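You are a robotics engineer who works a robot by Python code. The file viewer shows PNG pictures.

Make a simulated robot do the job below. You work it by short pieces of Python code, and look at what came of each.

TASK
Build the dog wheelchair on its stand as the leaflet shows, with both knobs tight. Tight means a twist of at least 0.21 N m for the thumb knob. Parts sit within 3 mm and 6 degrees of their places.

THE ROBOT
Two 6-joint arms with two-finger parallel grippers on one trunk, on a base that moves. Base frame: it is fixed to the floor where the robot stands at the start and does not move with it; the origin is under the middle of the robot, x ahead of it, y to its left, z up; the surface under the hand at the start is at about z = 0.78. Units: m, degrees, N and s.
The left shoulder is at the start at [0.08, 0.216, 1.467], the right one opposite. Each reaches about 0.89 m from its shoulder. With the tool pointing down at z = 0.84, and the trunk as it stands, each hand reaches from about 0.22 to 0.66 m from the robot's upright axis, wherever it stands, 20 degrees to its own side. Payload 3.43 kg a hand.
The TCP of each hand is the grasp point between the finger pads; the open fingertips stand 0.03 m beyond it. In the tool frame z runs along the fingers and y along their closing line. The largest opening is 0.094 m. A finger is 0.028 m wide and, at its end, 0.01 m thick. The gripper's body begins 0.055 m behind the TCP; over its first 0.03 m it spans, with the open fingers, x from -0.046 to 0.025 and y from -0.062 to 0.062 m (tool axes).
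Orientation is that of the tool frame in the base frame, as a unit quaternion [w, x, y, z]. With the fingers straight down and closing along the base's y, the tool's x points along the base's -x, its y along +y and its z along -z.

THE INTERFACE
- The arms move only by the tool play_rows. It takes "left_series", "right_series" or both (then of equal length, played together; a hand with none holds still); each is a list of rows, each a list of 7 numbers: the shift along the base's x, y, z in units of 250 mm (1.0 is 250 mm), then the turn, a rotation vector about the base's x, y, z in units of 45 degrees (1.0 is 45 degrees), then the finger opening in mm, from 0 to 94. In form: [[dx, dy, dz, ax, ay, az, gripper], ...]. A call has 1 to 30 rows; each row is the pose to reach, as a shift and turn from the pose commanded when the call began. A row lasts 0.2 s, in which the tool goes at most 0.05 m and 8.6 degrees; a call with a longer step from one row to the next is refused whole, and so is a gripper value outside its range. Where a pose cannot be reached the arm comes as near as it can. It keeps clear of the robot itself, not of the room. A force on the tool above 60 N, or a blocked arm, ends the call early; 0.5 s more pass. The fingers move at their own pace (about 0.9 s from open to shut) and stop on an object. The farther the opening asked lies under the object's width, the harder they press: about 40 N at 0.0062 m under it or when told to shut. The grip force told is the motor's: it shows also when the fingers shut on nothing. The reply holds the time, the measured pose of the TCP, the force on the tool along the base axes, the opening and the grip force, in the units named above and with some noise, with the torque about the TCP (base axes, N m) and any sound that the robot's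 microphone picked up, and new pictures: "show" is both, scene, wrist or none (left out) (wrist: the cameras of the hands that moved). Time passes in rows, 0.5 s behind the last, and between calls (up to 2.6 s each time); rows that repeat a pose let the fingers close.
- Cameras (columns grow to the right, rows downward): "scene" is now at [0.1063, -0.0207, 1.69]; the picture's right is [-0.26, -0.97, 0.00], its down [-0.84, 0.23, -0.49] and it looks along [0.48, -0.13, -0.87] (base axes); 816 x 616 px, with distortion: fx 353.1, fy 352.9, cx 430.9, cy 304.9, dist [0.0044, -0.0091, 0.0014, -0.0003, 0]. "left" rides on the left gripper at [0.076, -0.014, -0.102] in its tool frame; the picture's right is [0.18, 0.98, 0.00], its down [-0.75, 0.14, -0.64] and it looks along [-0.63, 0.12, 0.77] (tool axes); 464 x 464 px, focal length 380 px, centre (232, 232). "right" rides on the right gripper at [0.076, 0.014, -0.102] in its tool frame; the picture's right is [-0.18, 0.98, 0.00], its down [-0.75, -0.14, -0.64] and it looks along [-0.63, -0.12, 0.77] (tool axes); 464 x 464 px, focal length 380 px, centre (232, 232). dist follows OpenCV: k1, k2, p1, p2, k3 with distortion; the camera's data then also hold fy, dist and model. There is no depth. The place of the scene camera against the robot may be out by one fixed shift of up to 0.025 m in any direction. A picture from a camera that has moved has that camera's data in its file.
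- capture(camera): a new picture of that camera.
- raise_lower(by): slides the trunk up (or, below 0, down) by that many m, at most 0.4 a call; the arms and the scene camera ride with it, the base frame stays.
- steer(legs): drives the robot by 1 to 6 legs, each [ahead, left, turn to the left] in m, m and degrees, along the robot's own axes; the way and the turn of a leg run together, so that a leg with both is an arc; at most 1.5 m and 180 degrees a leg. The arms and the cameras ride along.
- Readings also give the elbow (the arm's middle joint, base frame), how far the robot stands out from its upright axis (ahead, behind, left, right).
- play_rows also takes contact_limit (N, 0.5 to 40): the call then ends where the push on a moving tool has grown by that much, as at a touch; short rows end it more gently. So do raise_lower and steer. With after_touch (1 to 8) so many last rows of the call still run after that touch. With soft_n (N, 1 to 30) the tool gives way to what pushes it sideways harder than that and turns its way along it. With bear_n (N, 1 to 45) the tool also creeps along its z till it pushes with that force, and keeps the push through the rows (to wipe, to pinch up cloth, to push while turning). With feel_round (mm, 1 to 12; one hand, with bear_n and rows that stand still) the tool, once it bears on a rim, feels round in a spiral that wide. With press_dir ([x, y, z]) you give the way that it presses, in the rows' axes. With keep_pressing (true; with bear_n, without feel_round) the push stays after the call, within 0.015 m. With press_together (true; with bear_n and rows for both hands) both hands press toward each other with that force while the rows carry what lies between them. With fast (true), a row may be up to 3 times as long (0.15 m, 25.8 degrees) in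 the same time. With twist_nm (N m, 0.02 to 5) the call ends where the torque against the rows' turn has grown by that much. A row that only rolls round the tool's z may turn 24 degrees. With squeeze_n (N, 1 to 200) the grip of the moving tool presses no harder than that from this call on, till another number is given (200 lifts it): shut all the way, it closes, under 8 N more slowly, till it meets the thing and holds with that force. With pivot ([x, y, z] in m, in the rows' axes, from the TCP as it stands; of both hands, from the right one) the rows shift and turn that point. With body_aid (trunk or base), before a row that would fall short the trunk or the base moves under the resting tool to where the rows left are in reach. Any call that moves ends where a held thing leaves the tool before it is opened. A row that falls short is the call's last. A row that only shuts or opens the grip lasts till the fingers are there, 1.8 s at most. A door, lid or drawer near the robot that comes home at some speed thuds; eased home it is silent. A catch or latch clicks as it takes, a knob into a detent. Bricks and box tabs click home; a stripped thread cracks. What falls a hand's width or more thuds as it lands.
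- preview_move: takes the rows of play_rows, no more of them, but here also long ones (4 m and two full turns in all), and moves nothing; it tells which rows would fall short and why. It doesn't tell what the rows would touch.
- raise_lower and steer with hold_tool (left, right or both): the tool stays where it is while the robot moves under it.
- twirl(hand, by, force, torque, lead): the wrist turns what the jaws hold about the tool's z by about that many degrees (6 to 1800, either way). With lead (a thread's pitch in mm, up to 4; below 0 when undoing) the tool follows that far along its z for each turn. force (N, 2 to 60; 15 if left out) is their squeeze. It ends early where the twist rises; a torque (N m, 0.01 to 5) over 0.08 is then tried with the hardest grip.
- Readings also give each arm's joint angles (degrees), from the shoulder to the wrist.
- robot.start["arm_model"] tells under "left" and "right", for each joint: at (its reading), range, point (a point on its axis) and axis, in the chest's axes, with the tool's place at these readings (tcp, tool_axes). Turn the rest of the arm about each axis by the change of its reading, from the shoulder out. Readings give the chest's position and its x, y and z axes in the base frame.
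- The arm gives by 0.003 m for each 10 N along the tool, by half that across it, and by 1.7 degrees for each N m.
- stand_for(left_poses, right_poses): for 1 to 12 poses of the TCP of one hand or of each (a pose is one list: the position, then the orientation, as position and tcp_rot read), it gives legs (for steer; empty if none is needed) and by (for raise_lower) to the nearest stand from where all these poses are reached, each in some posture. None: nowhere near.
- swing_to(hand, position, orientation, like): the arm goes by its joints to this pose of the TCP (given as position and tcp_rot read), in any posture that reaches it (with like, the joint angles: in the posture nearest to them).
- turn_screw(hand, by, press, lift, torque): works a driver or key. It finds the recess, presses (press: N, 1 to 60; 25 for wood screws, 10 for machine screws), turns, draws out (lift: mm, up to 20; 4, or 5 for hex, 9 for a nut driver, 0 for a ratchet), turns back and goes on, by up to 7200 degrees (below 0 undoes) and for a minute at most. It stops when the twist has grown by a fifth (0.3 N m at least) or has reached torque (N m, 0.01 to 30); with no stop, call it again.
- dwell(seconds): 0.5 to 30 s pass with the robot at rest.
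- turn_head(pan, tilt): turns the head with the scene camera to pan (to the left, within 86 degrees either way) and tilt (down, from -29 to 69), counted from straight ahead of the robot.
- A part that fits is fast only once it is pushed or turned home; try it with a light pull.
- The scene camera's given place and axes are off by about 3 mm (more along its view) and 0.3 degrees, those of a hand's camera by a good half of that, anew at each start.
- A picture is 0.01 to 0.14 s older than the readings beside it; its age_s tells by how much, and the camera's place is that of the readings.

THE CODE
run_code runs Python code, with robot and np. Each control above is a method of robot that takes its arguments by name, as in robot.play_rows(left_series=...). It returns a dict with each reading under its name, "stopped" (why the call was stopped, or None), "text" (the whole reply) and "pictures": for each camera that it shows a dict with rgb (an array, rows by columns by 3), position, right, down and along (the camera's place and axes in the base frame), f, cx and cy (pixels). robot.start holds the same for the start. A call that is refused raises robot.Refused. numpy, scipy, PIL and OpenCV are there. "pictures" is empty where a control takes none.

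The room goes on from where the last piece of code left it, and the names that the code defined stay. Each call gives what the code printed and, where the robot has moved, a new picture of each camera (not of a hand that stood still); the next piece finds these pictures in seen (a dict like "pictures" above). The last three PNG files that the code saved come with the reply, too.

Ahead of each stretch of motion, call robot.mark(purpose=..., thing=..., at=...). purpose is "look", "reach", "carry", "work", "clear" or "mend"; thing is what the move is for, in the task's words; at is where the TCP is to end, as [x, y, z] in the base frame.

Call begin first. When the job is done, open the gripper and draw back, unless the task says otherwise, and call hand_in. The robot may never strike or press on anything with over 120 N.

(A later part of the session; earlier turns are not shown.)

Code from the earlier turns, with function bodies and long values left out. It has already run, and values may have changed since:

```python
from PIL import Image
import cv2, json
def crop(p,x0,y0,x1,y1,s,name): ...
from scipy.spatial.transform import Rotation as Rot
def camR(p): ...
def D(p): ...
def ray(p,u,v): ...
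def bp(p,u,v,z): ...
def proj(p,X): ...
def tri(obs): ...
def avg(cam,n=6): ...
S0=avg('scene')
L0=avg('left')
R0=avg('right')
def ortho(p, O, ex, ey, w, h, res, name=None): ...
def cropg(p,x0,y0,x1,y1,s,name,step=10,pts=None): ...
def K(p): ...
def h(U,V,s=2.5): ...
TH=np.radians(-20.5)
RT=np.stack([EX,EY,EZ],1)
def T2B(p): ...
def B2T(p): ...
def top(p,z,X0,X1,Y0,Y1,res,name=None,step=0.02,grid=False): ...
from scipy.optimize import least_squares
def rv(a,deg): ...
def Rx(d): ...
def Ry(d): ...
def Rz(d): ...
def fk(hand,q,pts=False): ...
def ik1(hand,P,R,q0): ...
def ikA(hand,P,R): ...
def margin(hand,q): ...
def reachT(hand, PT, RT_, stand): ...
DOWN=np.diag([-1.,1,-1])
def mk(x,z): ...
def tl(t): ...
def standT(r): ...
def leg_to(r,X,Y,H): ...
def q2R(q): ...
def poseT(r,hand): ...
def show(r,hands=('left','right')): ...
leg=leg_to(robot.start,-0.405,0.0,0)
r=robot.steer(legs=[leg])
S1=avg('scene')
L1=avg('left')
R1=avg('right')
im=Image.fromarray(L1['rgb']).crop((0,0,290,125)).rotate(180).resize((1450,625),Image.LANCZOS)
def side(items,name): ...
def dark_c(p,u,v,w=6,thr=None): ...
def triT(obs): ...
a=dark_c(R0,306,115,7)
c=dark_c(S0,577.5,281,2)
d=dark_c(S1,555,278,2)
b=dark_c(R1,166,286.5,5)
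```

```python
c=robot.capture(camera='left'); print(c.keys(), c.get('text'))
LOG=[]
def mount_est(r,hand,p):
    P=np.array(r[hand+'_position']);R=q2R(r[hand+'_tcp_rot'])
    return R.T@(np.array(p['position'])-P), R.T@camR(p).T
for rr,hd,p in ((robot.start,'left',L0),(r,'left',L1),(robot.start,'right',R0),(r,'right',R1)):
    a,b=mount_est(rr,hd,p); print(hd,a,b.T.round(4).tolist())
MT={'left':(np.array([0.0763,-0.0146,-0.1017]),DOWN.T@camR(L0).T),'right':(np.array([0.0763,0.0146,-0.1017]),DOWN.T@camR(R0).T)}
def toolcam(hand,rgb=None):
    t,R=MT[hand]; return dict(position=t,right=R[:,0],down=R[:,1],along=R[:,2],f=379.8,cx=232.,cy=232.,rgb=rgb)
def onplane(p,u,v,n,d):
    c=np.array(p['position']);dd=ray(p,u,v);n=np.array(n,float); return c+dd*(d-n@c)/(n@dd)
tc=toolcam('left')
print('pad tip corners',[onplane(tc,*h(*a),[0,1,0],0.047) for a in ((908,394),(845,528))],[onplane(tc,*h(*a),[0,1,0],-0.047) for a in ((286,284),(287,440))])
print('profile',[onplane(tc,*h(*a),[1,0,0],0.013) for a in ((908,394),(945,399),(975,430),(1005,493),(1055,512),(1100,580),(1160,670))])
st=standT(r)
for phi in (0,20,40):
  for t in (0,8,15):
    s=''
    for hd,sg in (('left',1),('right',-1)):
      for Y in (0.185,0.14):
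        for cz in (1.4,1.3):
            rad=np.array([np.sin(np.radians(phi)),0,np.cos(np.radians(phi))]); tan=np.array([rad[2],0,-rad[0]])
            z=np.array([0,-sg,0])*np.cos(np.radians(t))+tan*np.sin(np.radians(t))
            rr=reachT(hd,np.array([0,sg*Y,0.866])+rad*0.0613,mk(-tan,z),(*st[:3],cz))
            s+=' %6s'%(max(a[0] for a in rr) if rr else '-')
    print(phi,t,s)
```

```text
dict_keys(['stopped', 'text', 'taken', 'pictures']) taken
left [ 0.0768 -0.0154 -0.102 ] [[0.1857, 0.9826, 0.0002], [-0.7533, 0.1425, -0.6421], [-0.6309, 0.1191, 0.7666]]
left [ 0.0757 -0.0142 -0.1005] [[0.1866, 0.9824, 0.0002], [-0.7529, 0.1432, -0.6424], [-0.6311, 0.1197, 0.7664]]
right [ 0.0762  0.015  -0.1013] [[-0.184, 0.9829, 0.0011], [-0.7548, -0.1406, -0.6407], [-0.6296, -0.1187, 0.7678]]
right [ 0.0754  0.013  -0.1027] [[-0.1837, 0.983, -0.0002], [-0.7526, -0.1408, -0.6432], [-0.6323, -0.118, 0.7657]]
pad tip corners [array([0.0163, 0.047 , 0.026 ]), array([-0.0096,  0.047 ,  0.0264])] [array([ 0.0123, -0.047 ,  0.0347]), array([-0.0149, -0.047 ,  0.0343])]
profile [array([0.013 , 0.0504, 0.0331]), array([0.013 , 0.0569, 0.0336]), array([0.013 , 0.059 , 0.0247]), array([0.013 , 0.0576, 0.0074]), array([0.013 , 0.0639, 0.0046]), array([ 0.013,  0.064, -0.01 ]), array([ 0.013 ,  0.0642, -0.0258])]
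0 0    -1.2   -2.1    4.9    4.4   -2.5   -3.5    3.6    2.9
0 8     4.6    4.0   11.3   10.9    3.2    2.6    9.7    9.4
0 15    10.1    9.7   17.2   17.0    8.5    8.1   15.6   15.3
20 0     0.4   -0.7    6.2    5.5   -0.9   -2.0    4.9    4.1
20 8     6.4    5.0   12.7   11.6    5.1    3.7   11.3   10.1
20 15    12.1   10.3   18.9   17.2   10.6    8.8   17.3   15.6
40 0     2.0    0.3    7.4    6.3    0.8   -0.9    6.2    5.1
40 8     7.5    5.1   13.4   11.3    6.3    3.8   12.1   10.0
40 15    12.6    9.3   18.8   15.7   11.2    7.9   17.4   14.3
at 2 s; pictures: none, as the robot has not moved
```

```python
from scipy.spatial.transform import Slerp
from scipy.ndimage import gaussian_filter1d
G={'left':94.,'right':94.}
LAST=r
PICS=[]
def toolof(hand,p):
    t,Rm=MT[hand]; R=camR(p).T@Rm.T; P=np.array(p['position'])-R@t
    return B2T(P),RT.T@R
def cur(hand):
    return toolof(hand,robot.capture(camera=hand)['pictures'][hand])
def dense(start,wps,v=0.04,w=7.5,blend=0.7):
    pts=[start]+list(wps); s=[0]
    for a,b in zip(pts[:-1],pts[1:]):
        d=np.linalg.norm(np.array(b[0])-a[0]); an=np.degrees(Rot.from_matrix(b[1]@a[1].T).magnitude())
        vv=b[3] if len(b)>3 else v
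        s.append(s[-1]+max(d/vv,an/w,1e-3))
    s=np.array(s); N=400; u=np.linspace(0,s[-1],N)
    P=np.stack([np.interp(u,s,[p[0][i] for p in pts]) for i in range(3)],1)
    Q=Slerp(s,Rot.from_matrix([p[1] for p in pts]))(u).as_quat()
    for i in range(1,N):
        if Q[i]@Q[i-1]<0: Q[i]*=-1
    g=np.interp(u,s,[p[2] for p in pts])
    if len(pts)>2 and blend>0:
        sg=min(blend/s[-1]*N,N/8); k=int(4*sg)+1
        def sm(A):
            B=np.vstack([2*A[0]-A[k:0:-1],A,2*A[-1]-A[-2:-k-2:-1]]); return gaussian_filter1d(B,sg,axis=0)[k:-k]
        P=sm(P);Q=sm(Q)
    return P,Q,g,s[-1]
def sample(dn,n):
    P,Q,g,L=dn; t=np.arange(1,n+1)/n; a=min(1.5/n,0.5)
    f=np.where(t<a,t*t/(2*a),np.where(t>1-a,(1-a)-(1-t)**2/(2*a),t-a/2))/(1-a)
    x=f*(len(P)-1); I=np.arange(len(P))
    return [(np.array([np.interp(xx,I,P[:,i]) for i in range(3)]),Rot.from_quat([np.interp(xx,I,Q[:,i]) for i in range(4)]).as_matrix(),float(np.interp(xx,I,g))) for xx in x]
def torows(start,poses):
    return [list(map(float,np.r_[RT@(p-start[0])/0.25,RT@Rot.from_matrix(R@start[1].T).as_rotvec(degrees=True)/45,np.clip(g,0,94)])) for p,R,g in poses]
def check(hand,poses,stand=None,q=None,verbose=False):
    st=stand or standT(LAST); q=np.array(LAST[hand+'_joint angles'] if q is None else q,float); Rc=Rz(st[2]); mm=1e9; mj=0; ez=9; bad=[]
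    for i,(p,R,g) in enumerate(poses):
        sol=ikA(hand,Rc.T@(p-[st[0],st[1],st[3]]),Rc.T@R)
        if not sol: bad.append(i); continue
        qn=min(sol,key=lambda a:np.abs(a-q).sum()); mj=max(mj,np.abs(qn-q).max()); q=qn; mm=min(mm,margin(hand,q))
        e=Rc@fk(hand,q,True)[2][3]+[st[0],st[1],st[3]]; ez=min(ez,e[2])
        if verbose: print('   ',i,p,q.round(0),'elbow',e.round(2))
    print(' check',hand,'rows',len(poses),'min margin %.1f max step %.1f elbow z %.2f'%(mm,mj,ez),'unreach',bad,'end q',q.round(0)); return q
def plan(left=None,right=None,v=0.04,w=7.5,blend=0.7,hold=0,starts=None,stand=None,verbose=False,nmin=1):
    D_={};St={}
    for hd,wp in (('left',left),('right',right)):
        if wp is None: continue
        s=(starts or {}).get(hd) or cur(hd); St[hd]=(np.array(s[0]),s[1],G[hd]); D_[hd]=dense(St[hd],[(np.array(a[0],float),)+tuple(a[1:]) for a in wp],v,w,blend)
    n=max(nmin,int(np.ceil(max(d[3] for d in D_.values())+ (1.5 if max(d[3] for d in D_.values())>1 else 0))))
    out={}
    for hd in D_:
        ps=sample(D_[hd],n); ps+= [ps[-1]]*hold; check(hd,ps,stand,verbose=verbose); out[hd]=(St[hd],ps)
    return out
def run(pl,**kw):
    global LAST
    n=len(next(iter(pl.values()))[1]); i=0; st={hd:pl[hd][0] for hd in pl}
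    while i<n:
        j=min(n,i+30)
        a={hd+'_series':torows(st[hd],pl[hd][1][i:j]) for hd in pl}
        r=robot.play_rows(**a,**kw); LAST=r; LOG.append(r)
        for hd in pl: G[hd]=pl[hd][1][j-1][2]; st[hd]=pl[hd][1][j-1]
        if r['stopped']: break
        i=j
    show(r,tuple(pl)); print(extra(r)); return r
def extra(r):
    keys=('clock','left_','right_','trunk travel','robot x','stands out','chest ','head pan')
    return ' | '.join(l for l in r['text'].split('\n') if not l.startswith(keys))
def prev(pl):
    a={hd+'_series':torows(pl[hd][0],pl[hd][1][:30]) for hd in pl}; print(robot.preview_move(**a)['text'])
def lift(by,**kw):
    global LAST
    r=robot.raise_lower(by=by,**kw); LAST=r; LOG.append(r); show(r); print(extra(r)); return r
def snap(cam,n=4):
    p=avg(cam,n); p['cam']=cam; p['G']=LAST.get(cam+'_grip_width'); p['t']=LAST['clock']; PICS.append(p); return p
for p,c in ((S0,'scene'),(S1,'scene'),(L0,'left'),(L1,'left'),(R0,'right'),(R1,'right')): p['cam']=c; p['G']=0.094; PICS.append(p)
WL=np.array([0.105,0.272]); WR=np.array([0.180,-0.530]); RG=0.0613; LEAN=7
def wheelgrasp(W,ang,sg,z):
    d=np.array([np.cos(np.radians(ang)),np.sin(np.radians(ang)),0]); R=Rz(ang+90*sg)@Ry(-LEAN)@DOWN
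    c=np.array([W[0],W[1],z])+RG*d   # point between the pads, 0.018 beyond the TCP
    return c-R[:,2]*0.018,R
pL,RL=wheelgrasp(WL,-117,1,0.797); pR,RR=wheelgrasp(WR,90,-1,0.797)
print(pL,pR)
pl=plan(left=[(pL+[0,0,0.225],RL,27)],right=[(pR+[-0.01,0,0.235],RR,27)],verbose=True); prev(pl)
```

```text
[0.0752 0.2184 0.8149] [ 0.1778 -0.4687  0.8149]
    0 [0.2035 0.0642 1.0964] [ -17.   38.    0.   77.   -0. -114.   15.] elbow [-0.09  0.15  1.2 ]
    1 [0.1844 0.0871 1.088 ] [ -15.   33.    0.   84.    0. -116.   10.] elbow [-0.11  0.16  1.18]
    2 [0.1636 0.1121 1.0788] [ -13.   28.    0.   91.    0. -116.    3.] elbow [-0.13  0.18  1.16]
    3 [0.1428 0.1371 1.0696] [ -10.   23.    0.   97.    1. -117.   -3.] elbow [-0.16  0.19  1.15]
    4 [0.122  0.1621 1.0605] [  -7.   18.    0.  102.    1. -116.  -10.] elbow [-0.18  0.2   1.13]
    5 [0.1012 0.1871 1.0513] [  -4.   14.    0.  107.    2. -116.  -17.] elbow [-0.21  0.21  1.12]
    6 [0.0821 0.21   1.0429] [  -0.   10.    0.  110.    3. -115.  -24.] elbow [-0.23  0.22  1.12]
    7 [0.0752 0.2184 1.0399] [   1.    9.    0.  112.    4. -114.  -27.] elbow [-0.24  0.22  1.11]
 check left rows 8 min margin -1.6 max step 7.3 elbow z 1.11 unreach [] end q [   1.    9.    0.  112.    4. -114.  -27.]
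    0 [-0.0443 -0.4093  1.0037] [  36.    1.    0.  115.    0. -115.  -35.] elbow [-0.29 -0.24  1.1 ]
    1 [-0.0128 -0.4182  1.0105] [  34.    5.    0.  111.    1. -115.  -34.] elbow [-0.27 -0.25  1.11]
    2 [ 0.0216 -0.4278  1.018 ] [  33.   10.    0.  106.    2. -114.  -32.] elbow [-0.24 -0.27  1.12]
    3 [ 0.056  -0.4374  1.0255] [  32.   15.    0.  100.    2. -113.  -31.] elbow [-0.22 -0.28  1.13]
    4 [ 0.0904 -0.447   1.033 ] [  31.   20.    0.   94.    3. -110.  -30.] elbow [-0.19 -0.29  1.14]
    5 [ 0.1248 -0.4567  1.0405] [  30.   26.    0.   87.    3. -108.  -29.] elbow [-0.16 -0.31  1.16]
    6 [ 0.1563 -0.4655  1.0474] [  29.   30.    0.   80.    3. -105.  -28.] elbow [-0.14 -0.32  1.17]
    7 [ 0.1678 -0.4687  1.0499] [  29.   32.    0.   78.    3. -104.  -28.] elbow [-0.13 -0.32  1.18]
 check right rows 8 min margin -0.3 max step 6.9 elbow z 1.10 unreach [] end q [  29.   32.    0.   78.    3. -104.  -28.]
left hand would fall short: row 3, 4, 5, 6 (row 3: joint 5 at its end (1 is at the shoulder); short by 0.034 m and 4.0 degrees; another posture of the arm reaches the last pose; with body_aid the robot looks for a place from which the rows are in reach)
at 2 s; pictures: scene
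```

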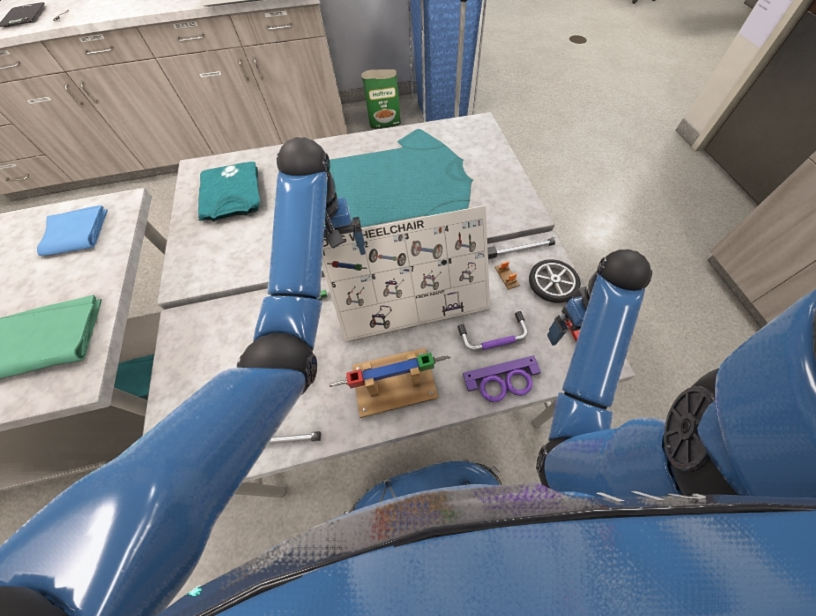

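```python
pl=plan(left=[(np.array([0.16,0.12,1.055]),Rz(-9)@Ry(-5)@DOWN,65),(pL+[0,0,0.195],RL,27)],right=[(np.array([0.03,-0.43,1.005]),Ry(-4)@DOWN,65),(pR+[-0.01,0,0.215],RR,27)]); prev(pl)
robot.mark(purpose='reach',thing='wheels',at=list(T2B(pL)))
r=run(pl)
L2=snap('left');R2=snap('right');S2=snap('scene')
print(toolof('left',L2),toolof('right',R2))
cropg(R2,0,0,464,310,2.8,'a.png',step=20);cropg(L2,0,0,464,310,2.8,'b.png',step=20)
```

```text
check left rows 8 min margin 1.4 max step 7.7 elbow z 1.11 unreach [] end q [   1.    7.    0.  108.    4. -109.  -27.]
 check right rows 8 min margin 0.2 max step 7.3 elbow z 1.10 unreach [] end q [  29.   32.    0.   75.    3. -101.  -28.]
every row is in reach
t 4.7 stopped None stand [-0.4094  0.003   0.6     1.4656]
  left [0.0753 0.2228 1.009 ] z [ 0.109 -0.056 -0.992] x [-0.884  0.45  -0.122] F [ 0.  -0.4 -0.2] M [ 0.02 -0.02  0.01] w 0.0271 0.0 q [2.0, 7.0, 0.0, 108.4, 3.7, -109.2, -28.1]
  right [ 0.1688 -0.4665  1.0268] z [ 0.114  0.    -0.994] x [-0.994 -0.003 -0.114] F [-0.4  0.  -1. ] M [-0.01 -0.01  0.01] w 0.0271 0.0 q [28.8, 31.2, 0.0, 75.4, 3.2, -100.7, -27.6]
left joints allow a turn about the tool's z of: [140.0, -200.0] | right joints allow a turn about the tool's z of: [200.0, -140.0]
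(array([0.0745, 0.224 , 1.0103]), array([[-0.8835,  0.4557,  0.108 ],
       [ 0.4522,  0.8901, -0.0564],
       [-0.1218, -0.001 , -0.9926]])) (array([ 0.1674, -0.4679,  1.0271]), array([[-0.993 , -0.0003,  0.1184],
       [-0.0003,  1.    ,  0.0001],
       [-0.1184,  0.0001, -0.993 ]]))
at 5 s; pictures: scene, right, left, a.png, b.png
```

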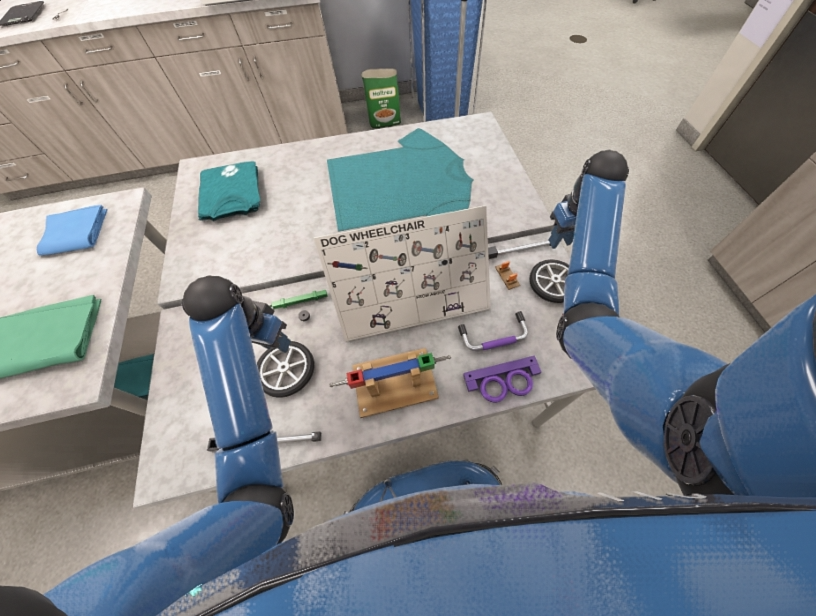

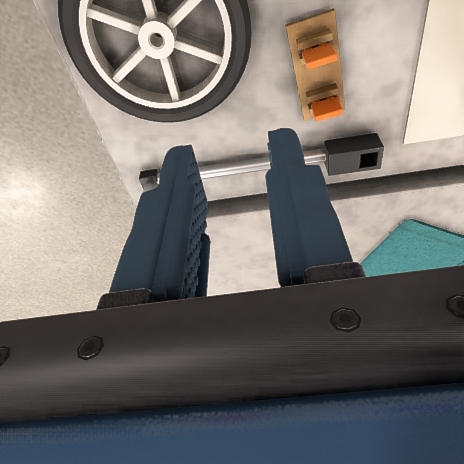

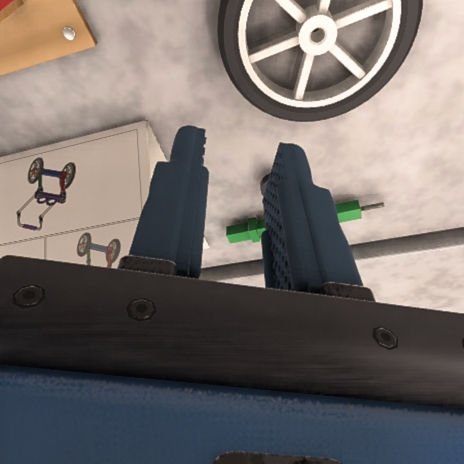

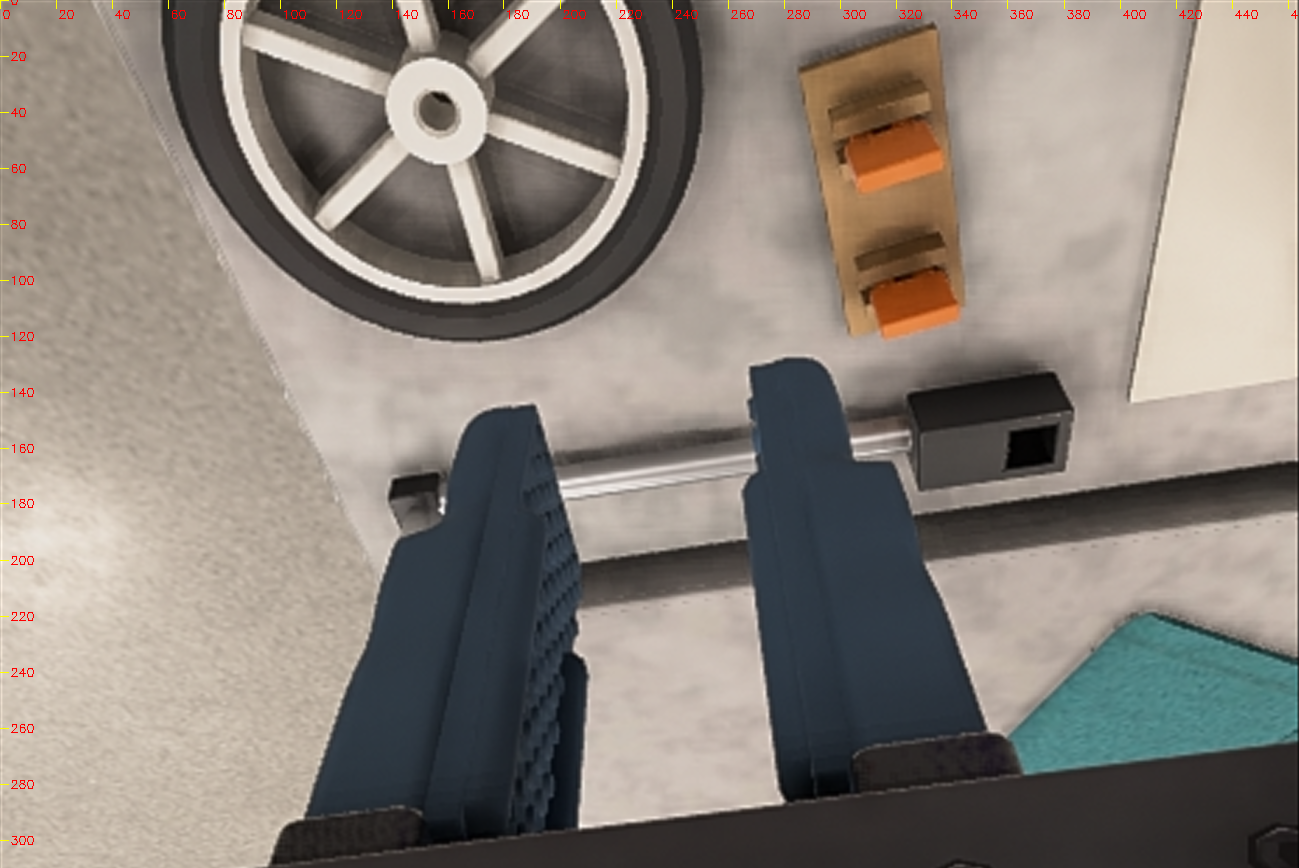

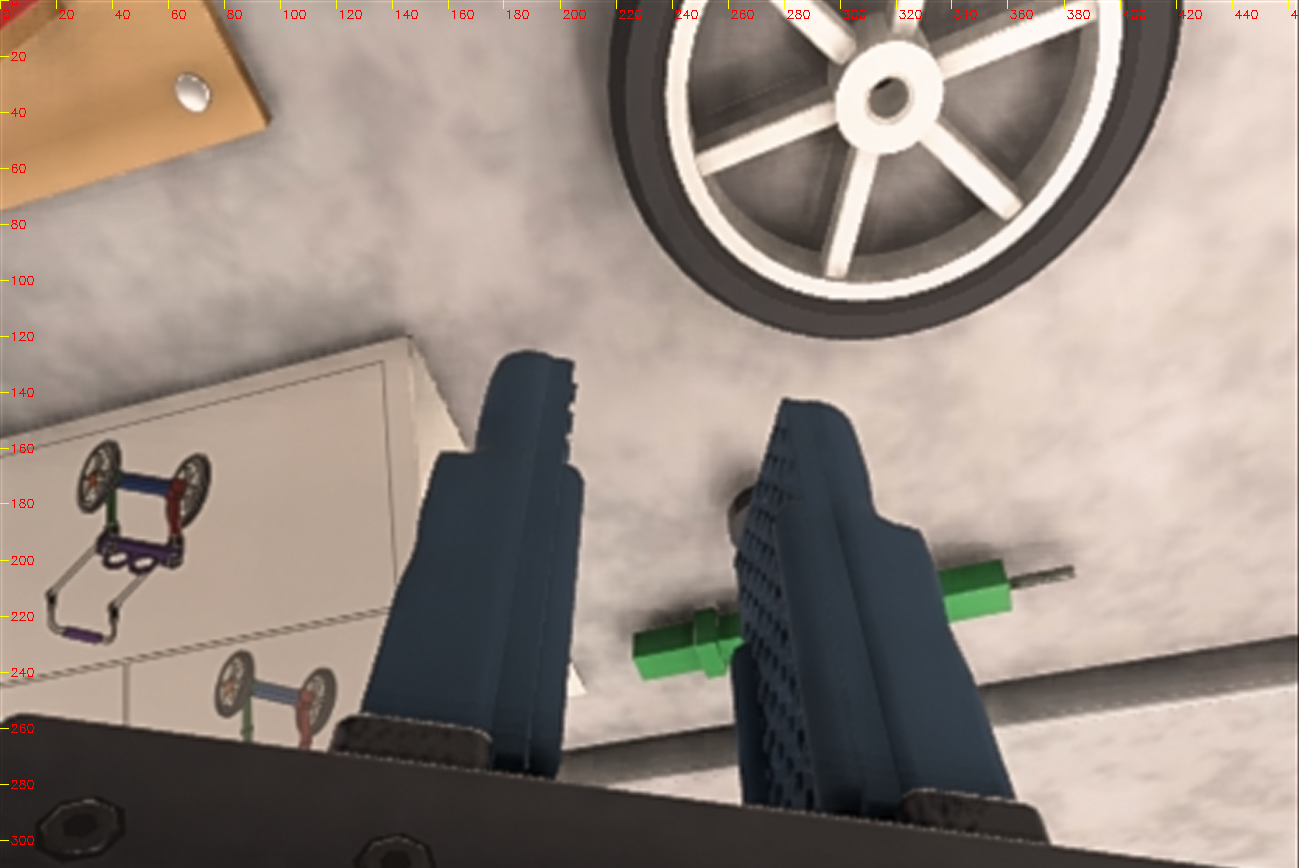

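```python
print(cur('left')[0],cur('right')[0])
print(pl['left'][0][0],pl['left'][1][-1][0],pl['right'][0][0],pl['right'][1][-1][0])
L2=snap('left');R2=snap('right')
cropg(R2,275,0,365,130,8,'a.png')
cropg(L2,0,145,130,270,8,'b.png')
cropg(S2,195,270,345,470,5,'c.png')
```

```text
[0.0745 0.224  1.0103] [ 0.1674 -0.4679  1.0271]
[0.2104 0.0559 1.0994] [0.0752 0.2184 1.0099] [-0.0558 -0.4061  1.0012] [ 0.1678 -0.4687  1.0299]
at 5 s; pictures: a.png, b.png, c.png
```

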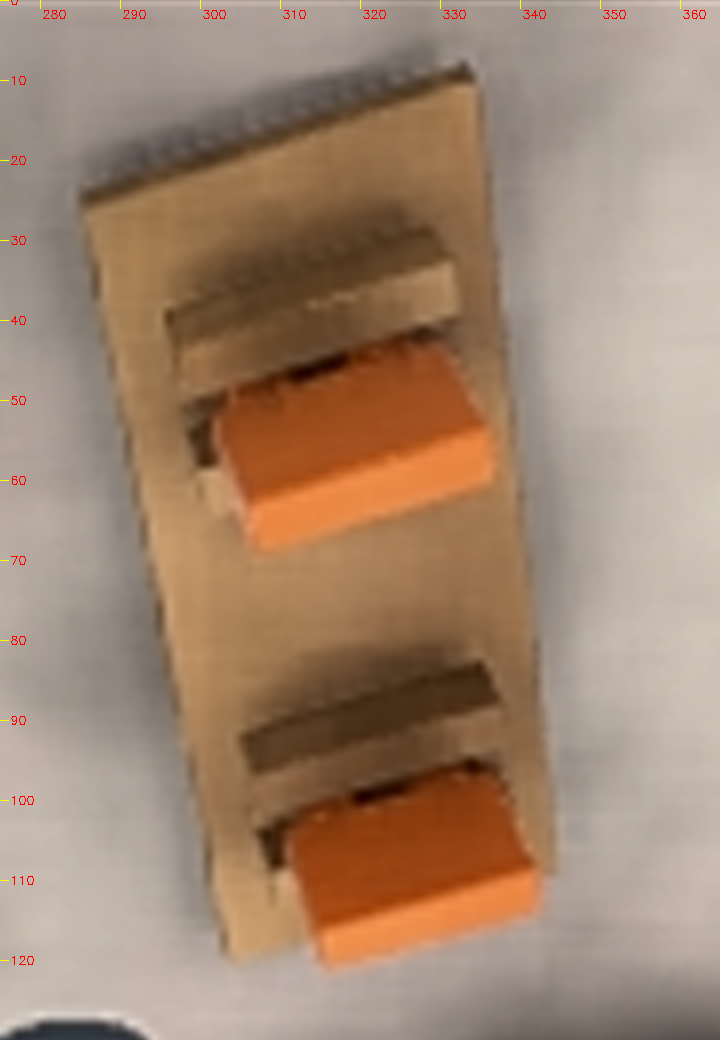

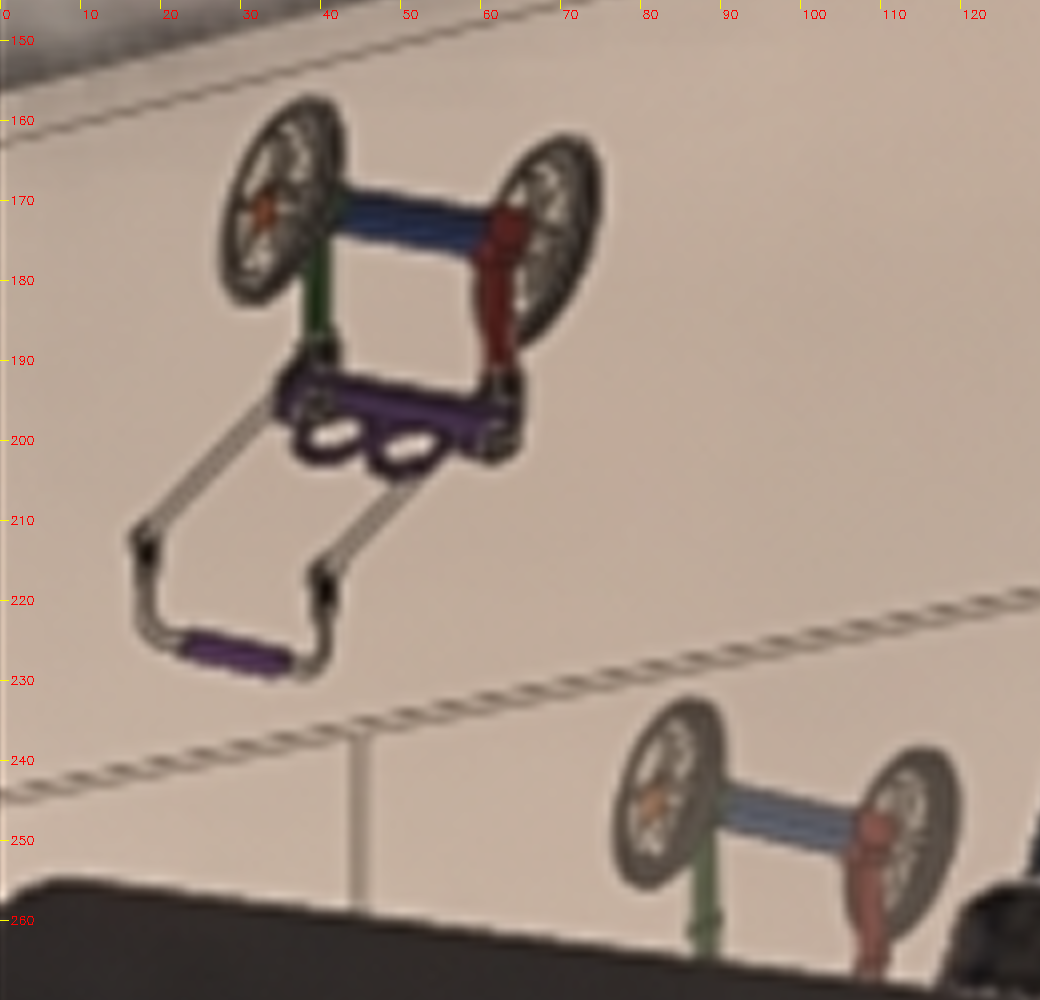

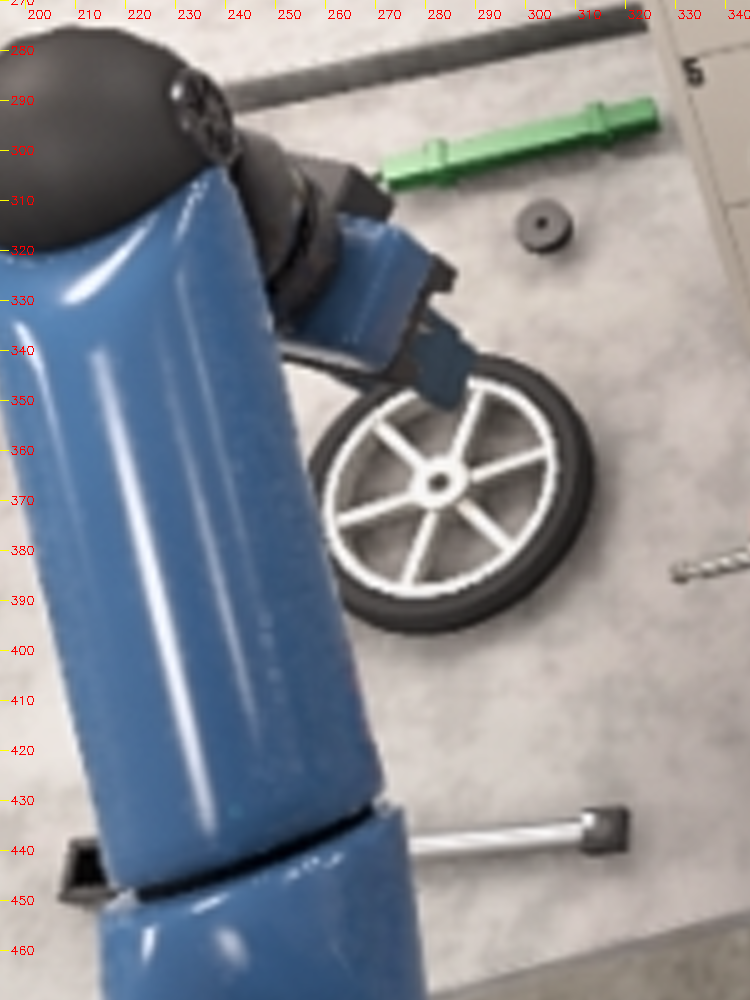

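```python
robot.mark(purpose='reach',thing='wheels',at=list(T2B(pL)))
r=lift(-0.105)
L3=snap('left');R3=snap('right');S3=snap('scene')
print(cur('left')[0],cur('right')[0])
cropg(R3,0,0,464,310,2.8,'a.png',step=20);cropg(L3,0,0,464,310,2.8,'b.png',step=20)
```

```text
t 6.5 stopped None stand [-0.4094  0.003   0.6     1.3618]
  left [0.075  0.2223 0.9053] z [ 0.109 -0.056 -0.992] x [-0.884  0.45  -0.122] F [-0.9  0.  -0.3] M [0.01 0.   0.  ] w 0.0271 0.0 q [2.0, 7.0, 0.0, 108.3, 3.7, -109.1, -28.1]
  right [ 0.1672 -0.4655  0.9217] z [ 0.114 -0.002 -0.993] x [-0.993 -0.002 -0.114] F [ 0.4 -0.6 -0.4] M [-0.01  0.02  0.01] w 0.0271 0.0 q [28.8, 31.1, 0.0, 75.5, 3.2, -100.7, -27.6]

[0.0752 0.223  0.9055] [ 0.1682 -0.4673  0.9232]
at 7 s; pictures: scene, right, left, a.png, b.png
```

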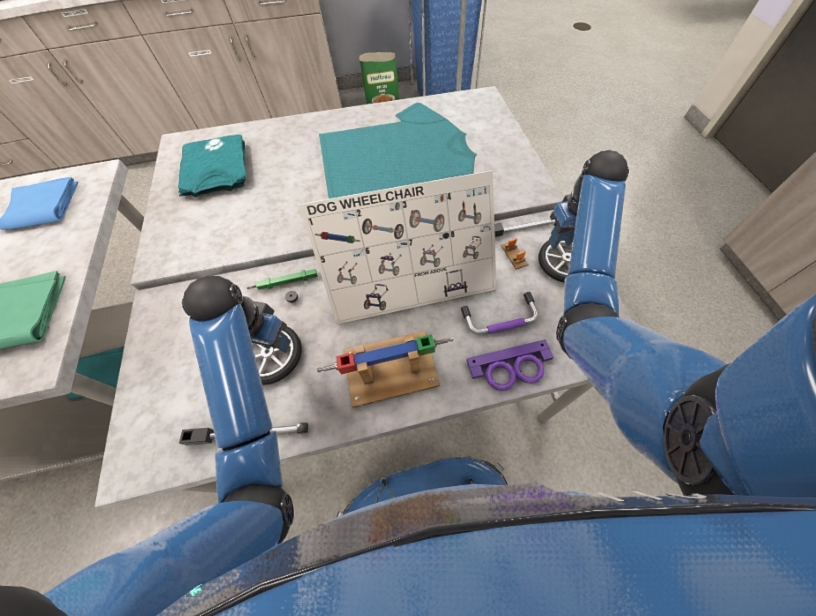

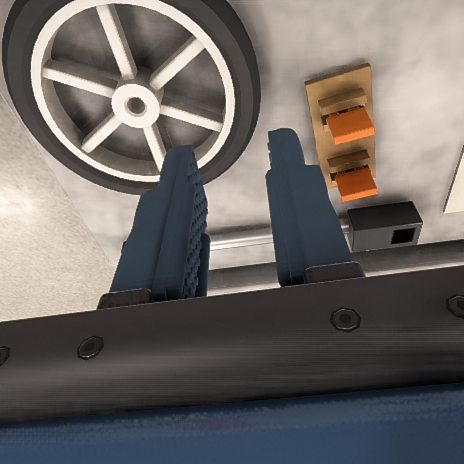

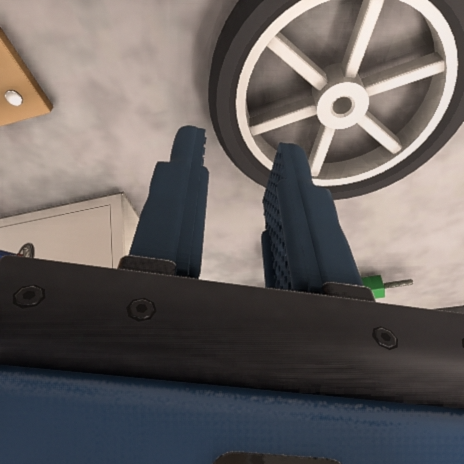

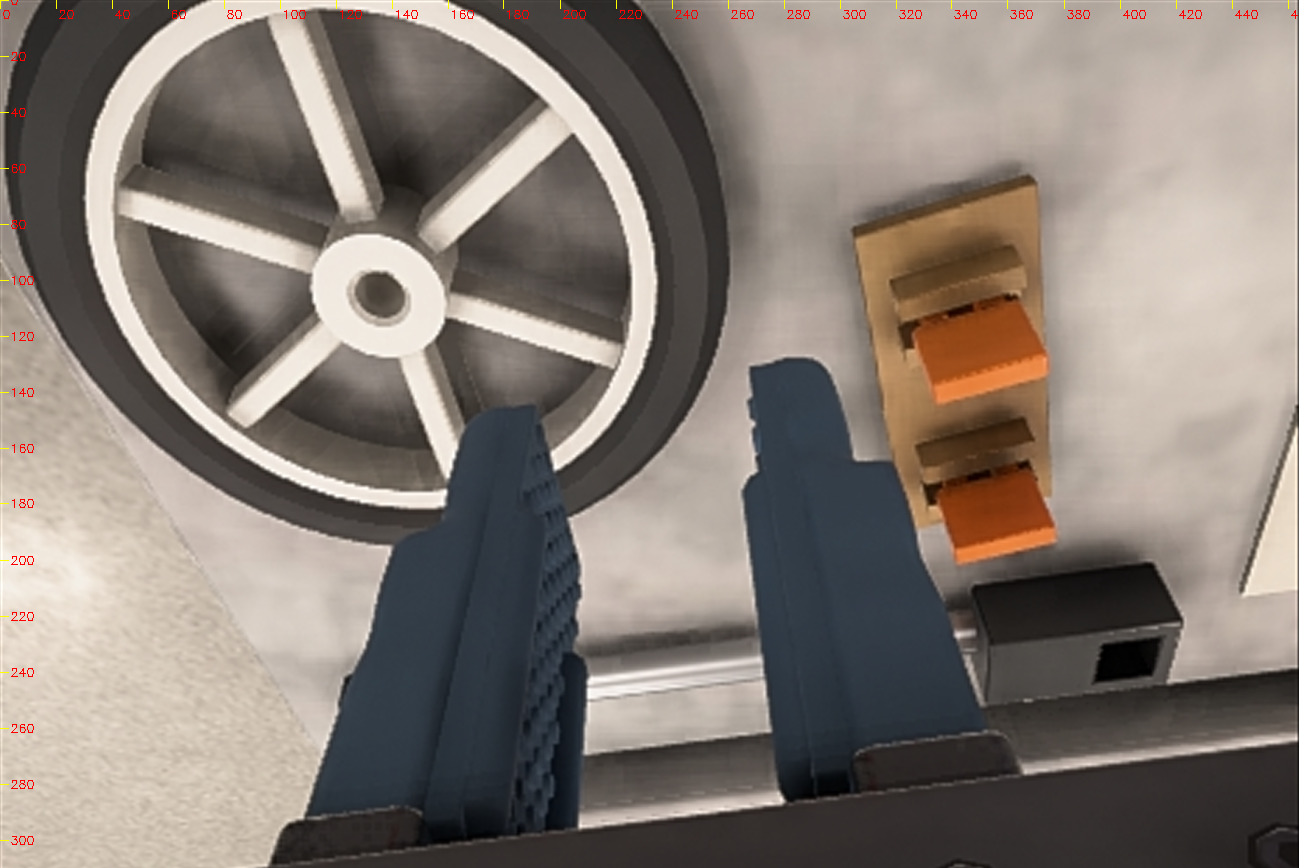

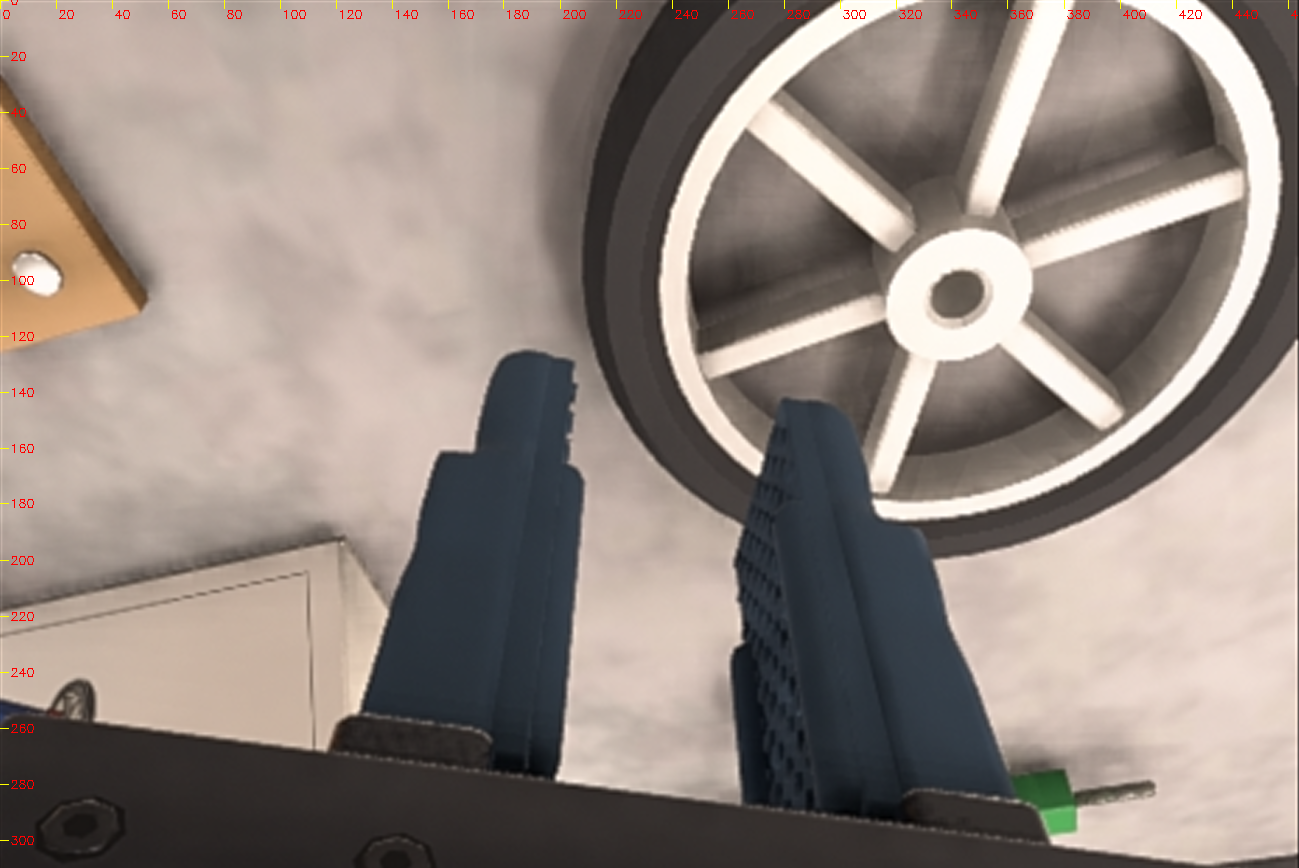

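```python
from scipy.ndimage import map_coordinates
CAL={'left':np.zeros(6),'right':np.zeros(6),'scene':np.zeros(6)}  # shift (camera axes, m), turn (camera axes, rad)
def cal(p,c=None):
    c=CAL[p['cam']] if c is None else c
    R=camR(p); q=dict(p); q['position']=np.array(p['position'])+R.T@c[:3]
    R2=(R.T@cv2.Rodrigues(np.array(c[3:],float))[0]).T; q['right'],q['down'],q['along']=R2; return q
def pj(p,XT,c=None): return proj(cal(p,c),T2B(XT))
def bpT(p,u,v,z): return B2T(bp(cal(p),u,v,z))
def triT(obs):
    X,e=tri([(cal(p),u,v) for p,u,v in obs]); return B2T(X),np.array(e).tolist()
def gray(p):
    if 'g' not in p: p['g']=cv2.GaussianBlur(p['rgb'].astype(np.float32),(0,0),0.5)
    return p['g']
def snapedge(p,uv,nrm,k=3,sign=0,ch=None,minG=6):
    g=gray(p); s=np.arange(-k-0.5,k+0.51,0.25); pts=uv[:,None,:]+s[None,:,None]*nrm[:,None,:]
    pr=np.stack([map_coordinates(g[...,c],[pts[...,1],pts[...,0]],order=1,mode='nearest') for c in range(3)],-1)
    d=(pr[:,4:]-pr[:,:-4]); sm=s[2:-2]
    if ch is not None: d=d@np.array(ch,float); d=d*sign if sign else np.abs(d)
    elif sign: d=d.mean(-1)*sign
    else: d=np.linalg.norm(d,axis=-1)/1.73
    i=d.argmax(1); ok=(i>1)&(i<len(sm)-2)&(d.max(1)>minG); off=np.zeros(len(uv))
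    for j in np.where(ok)[0]:
        a=max(0,i[j]-4);b=min(len(sm),i[j]+5); w=np.clip(d[j,a:b]-0.5*d[j,i[j]],0,None); off[j]=(w*sm[a:b]).sum()/w.sum()
    H,W=g.shape[:2]; ok&=(uv[:,0]>2)&(uv[:,0]<W-3)&(uv[:,1]>2)&(uv[:,1]<H-3)
    return uv+off[:,None]*nrm,ok
def circ(c,rad,n=48,ax=(0,0,1),a0=0,a1=360):
    ax=np.array(ax,float);ax/=np.linalg.norm(ax); e1=np.cross([0,1,0] if abs(ax[1])<.9 else [0,0,1],ax);e1/=np.linalg.norm(e1);e2=np.cross(ax,e1)
    t=np.radians(np.linspace(a0,a1,n,endpoint=False)); d=np.outer(np.cos(t),e1)+np.outer(np.sin(t),e2)
    return np.array(c)+rad*d,d,np.cross(ax,d)
def seg(a,b,nrm,n=10,m=0.12):
    a=np.array(a,float);b=np.array(b,float);t=np.linspace(m,1-m,n)[:,None]; d=(b-a)/np.linalg.norm(b-a)
    return a+t*(b-a),np.tile(np.array(nrm,float),(n,1)),np.tile(d,(n,1))
def efit(model,x0,ks=(4,2,1.5),prior=None,draw=None,PJ=pj,scale=None,quiet=False):
    # model(x)-> list of (picture,(points,outward,tangent),sign,ch)
    x=np.array(x0,float); x0=x.copy()
    for k in ks:
        T_=[]
        for p,(X,Nn,Tn),sg,ch in model(x):
            uv=PJ(p,X); t=PJ(p,X+Tn*1e-4)-uv; t/=np.linalg.norm(t,axis=1)[:,None]; n=np.stack([-t[:,1],t[:,0]],1)
            n*=np.sign(((PJ(p,X+Nn*1e-4)-uv)*n).sum(1))[:,None]
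            e,ok=snapedge(p,uv,n,k,sg,ch); T_.append((e,n,ok))
        def f(x):
            o=[((PJ(m[0],m[1][0])-e)*n).sum(1)[ok] for m,(e,n,ok) in zip(model(x),T_)]
            if prior is not None: o.append((x-x0)/np.array(prior)*0.3)
            return np.concatenate(o)
        s=least_squares(f,x,loss='cauchy',f_scale=0.3 if k<3 else 1,x_scale=scale or 'jac'); x=s.x
    if not quiet: print('  fit n',len(s.fun),'median|res| %.2f'%np.median(np.abs(s.fun)))
    if draw:
        by={}
        for m in model(x): by.setdefault(id(m[0]),[m[0],[]])[1].append(PJ(m[0],m[1][0]))
        ims=[]
        for p,l in by.values():
            U=np.vstack(l); lo=U.min(0)-8;hi=U.max(0)+8; w=(hi-lo).max(); c=(lo+hi)/2; sc=640/w
            im=cropg(p,c[0]-w/2,c[1]-w/2,c[0]+w/2+1,c[1]+w/2+1,sc,None,step=20)[:640,:640].copy()
            for u,v in U: cv2.circle(im,(int(round((u-c[0]+w/2)*sc)),int(round((v-c[1]+w/2)*sc))),1,(0,255,255),-1)
            ims.append(im)
        while len(ims)>2 and len(ims)%2: ims.append(np.zeros_like(ims[0]))
        Image.fromarray(np.hstack(ims) if len(ims)<=2 else np.vstack([np.hstack(ims[i:i+2]) for i in range(0,len(ims),2)])).save(draw)
    return x
print(triT([(L2,317.5,34.5),(L3,342.8,104.8),(L0,315.8,176.8)]),triT([(R2,156,39.5),(R3,135.4,105.5)]))
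def wheelm(ps):
    def m(x):
        o=[]
        for p in ps:
            o.append((p,circ([x[0],x[1],x[2]],x[3]),-1,None))
            o.append((p,circ([x[0],x[1],x[2]],x[4]),1,None))
            o.append((p,circ([x[0],x[1],x[5]],x[6],24),-1,None))
        return o
    return m
for ps,W,nm in (([L2,L3],triT([(L2,317.5,34.5),(L3,342.8,104.8)])[0],'a.png'),([R2,R3],triT([(R2,156,39.5),(R3,135.4,105.5)])[0],'b.png')):
    print(efit(wheelm(ps),[W[0],W[1],W[2]-0.002,0.059,0.054,W[2],0.0135],ks=(6,3,2),draw=nm))
print(efit(wheelm([L0,L2,L3]),[0.105,0.272,0.803,0.059,0.054,0.805,0.0135],ks=(6,3,2)))
```

```text
(array([0.1075, 0.2753, 0.7992]), [[-0.6, 0.3], [0.0, -1.6], [-0.1, 0.7]]) (array([ 0.1798, -0.5246,  0.8069]), [[0.5, 0.2], [-0.6, -0.2]])
  fit n 179 median|res| 0.18
[0.1067 0.2743 0.8005 0.0585 0.0532 0.8035 0.0139]
  fit n 193 median|res| 0.25
[ 0.1807 -0.5247  0.8037  0.0585  0.0533  0.8066  0.014 ]
  fit n 273 median|res| 0.61
[0.1075 0.2745 0.7991 0.0589 0.0536 0.802  0.014 ]
at 7 s; pictures: a.png, b.png
```

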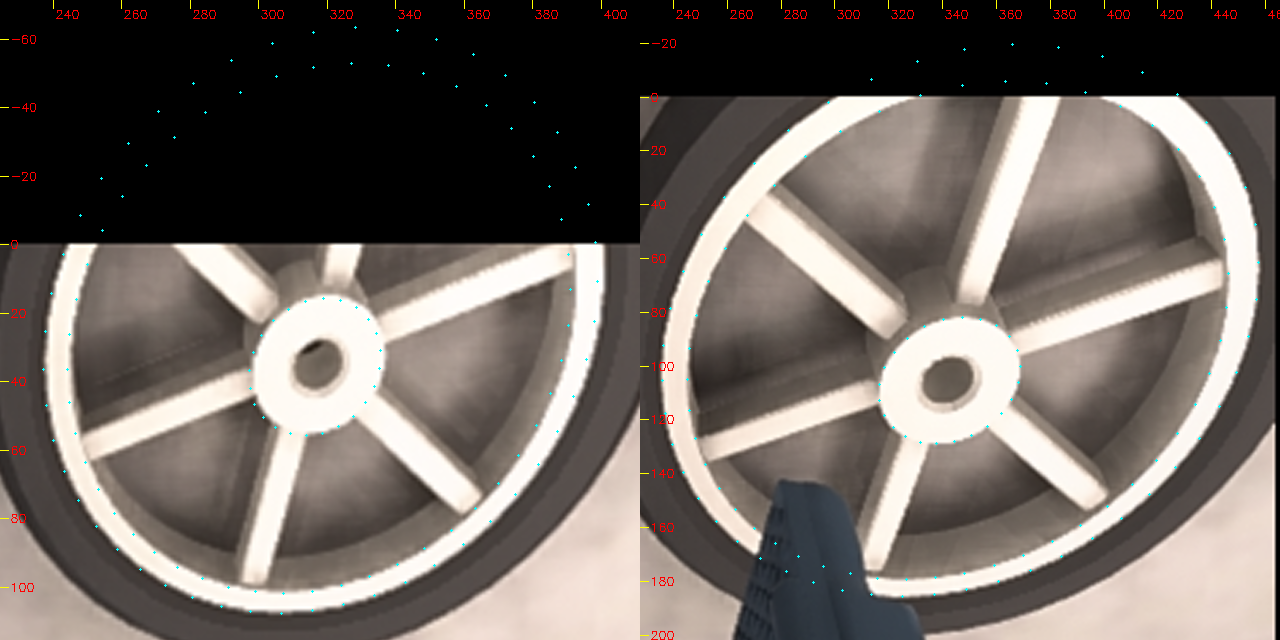

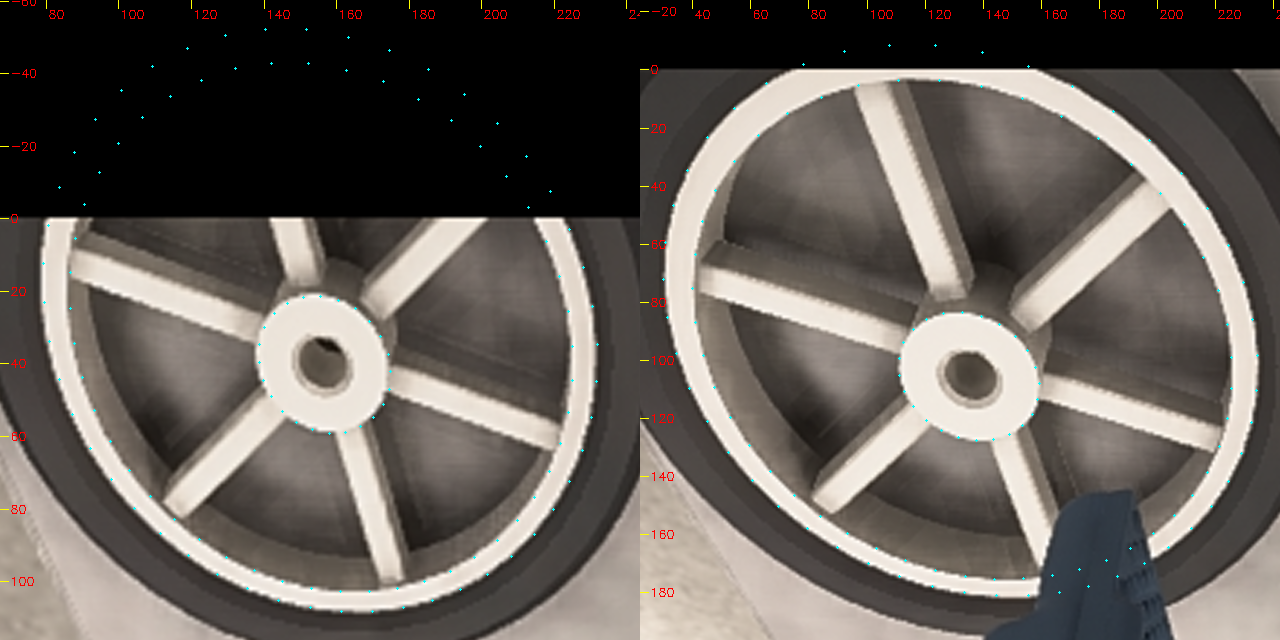

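```python
side([(L0,108,118,16),(L0,50,145,16),(L0,368,165,16),(L0,412,203,16),(L0,340,210,16),(L0,114,178,16),(L3,196,132,16),(L3,163,163,16),(L3,286,150,16),(L3,321,187,16),(L3,264,198,16),(L3,205,168,16)],'a.png')
side([(R1,102,165,16),(R1,55,203,16),(R1,367,118,16),(R1,423,147,16),(R1,130,212,16),(R1,360,180,16),(R2,184,151,16),(R2,150,190,16),(R2,276,134,16),(R2,311,165,16),(R2,206,200,16),(R2,268,170,16)],'b.png')
```

```text
at 7 s; pictures: a.png, b.png
```

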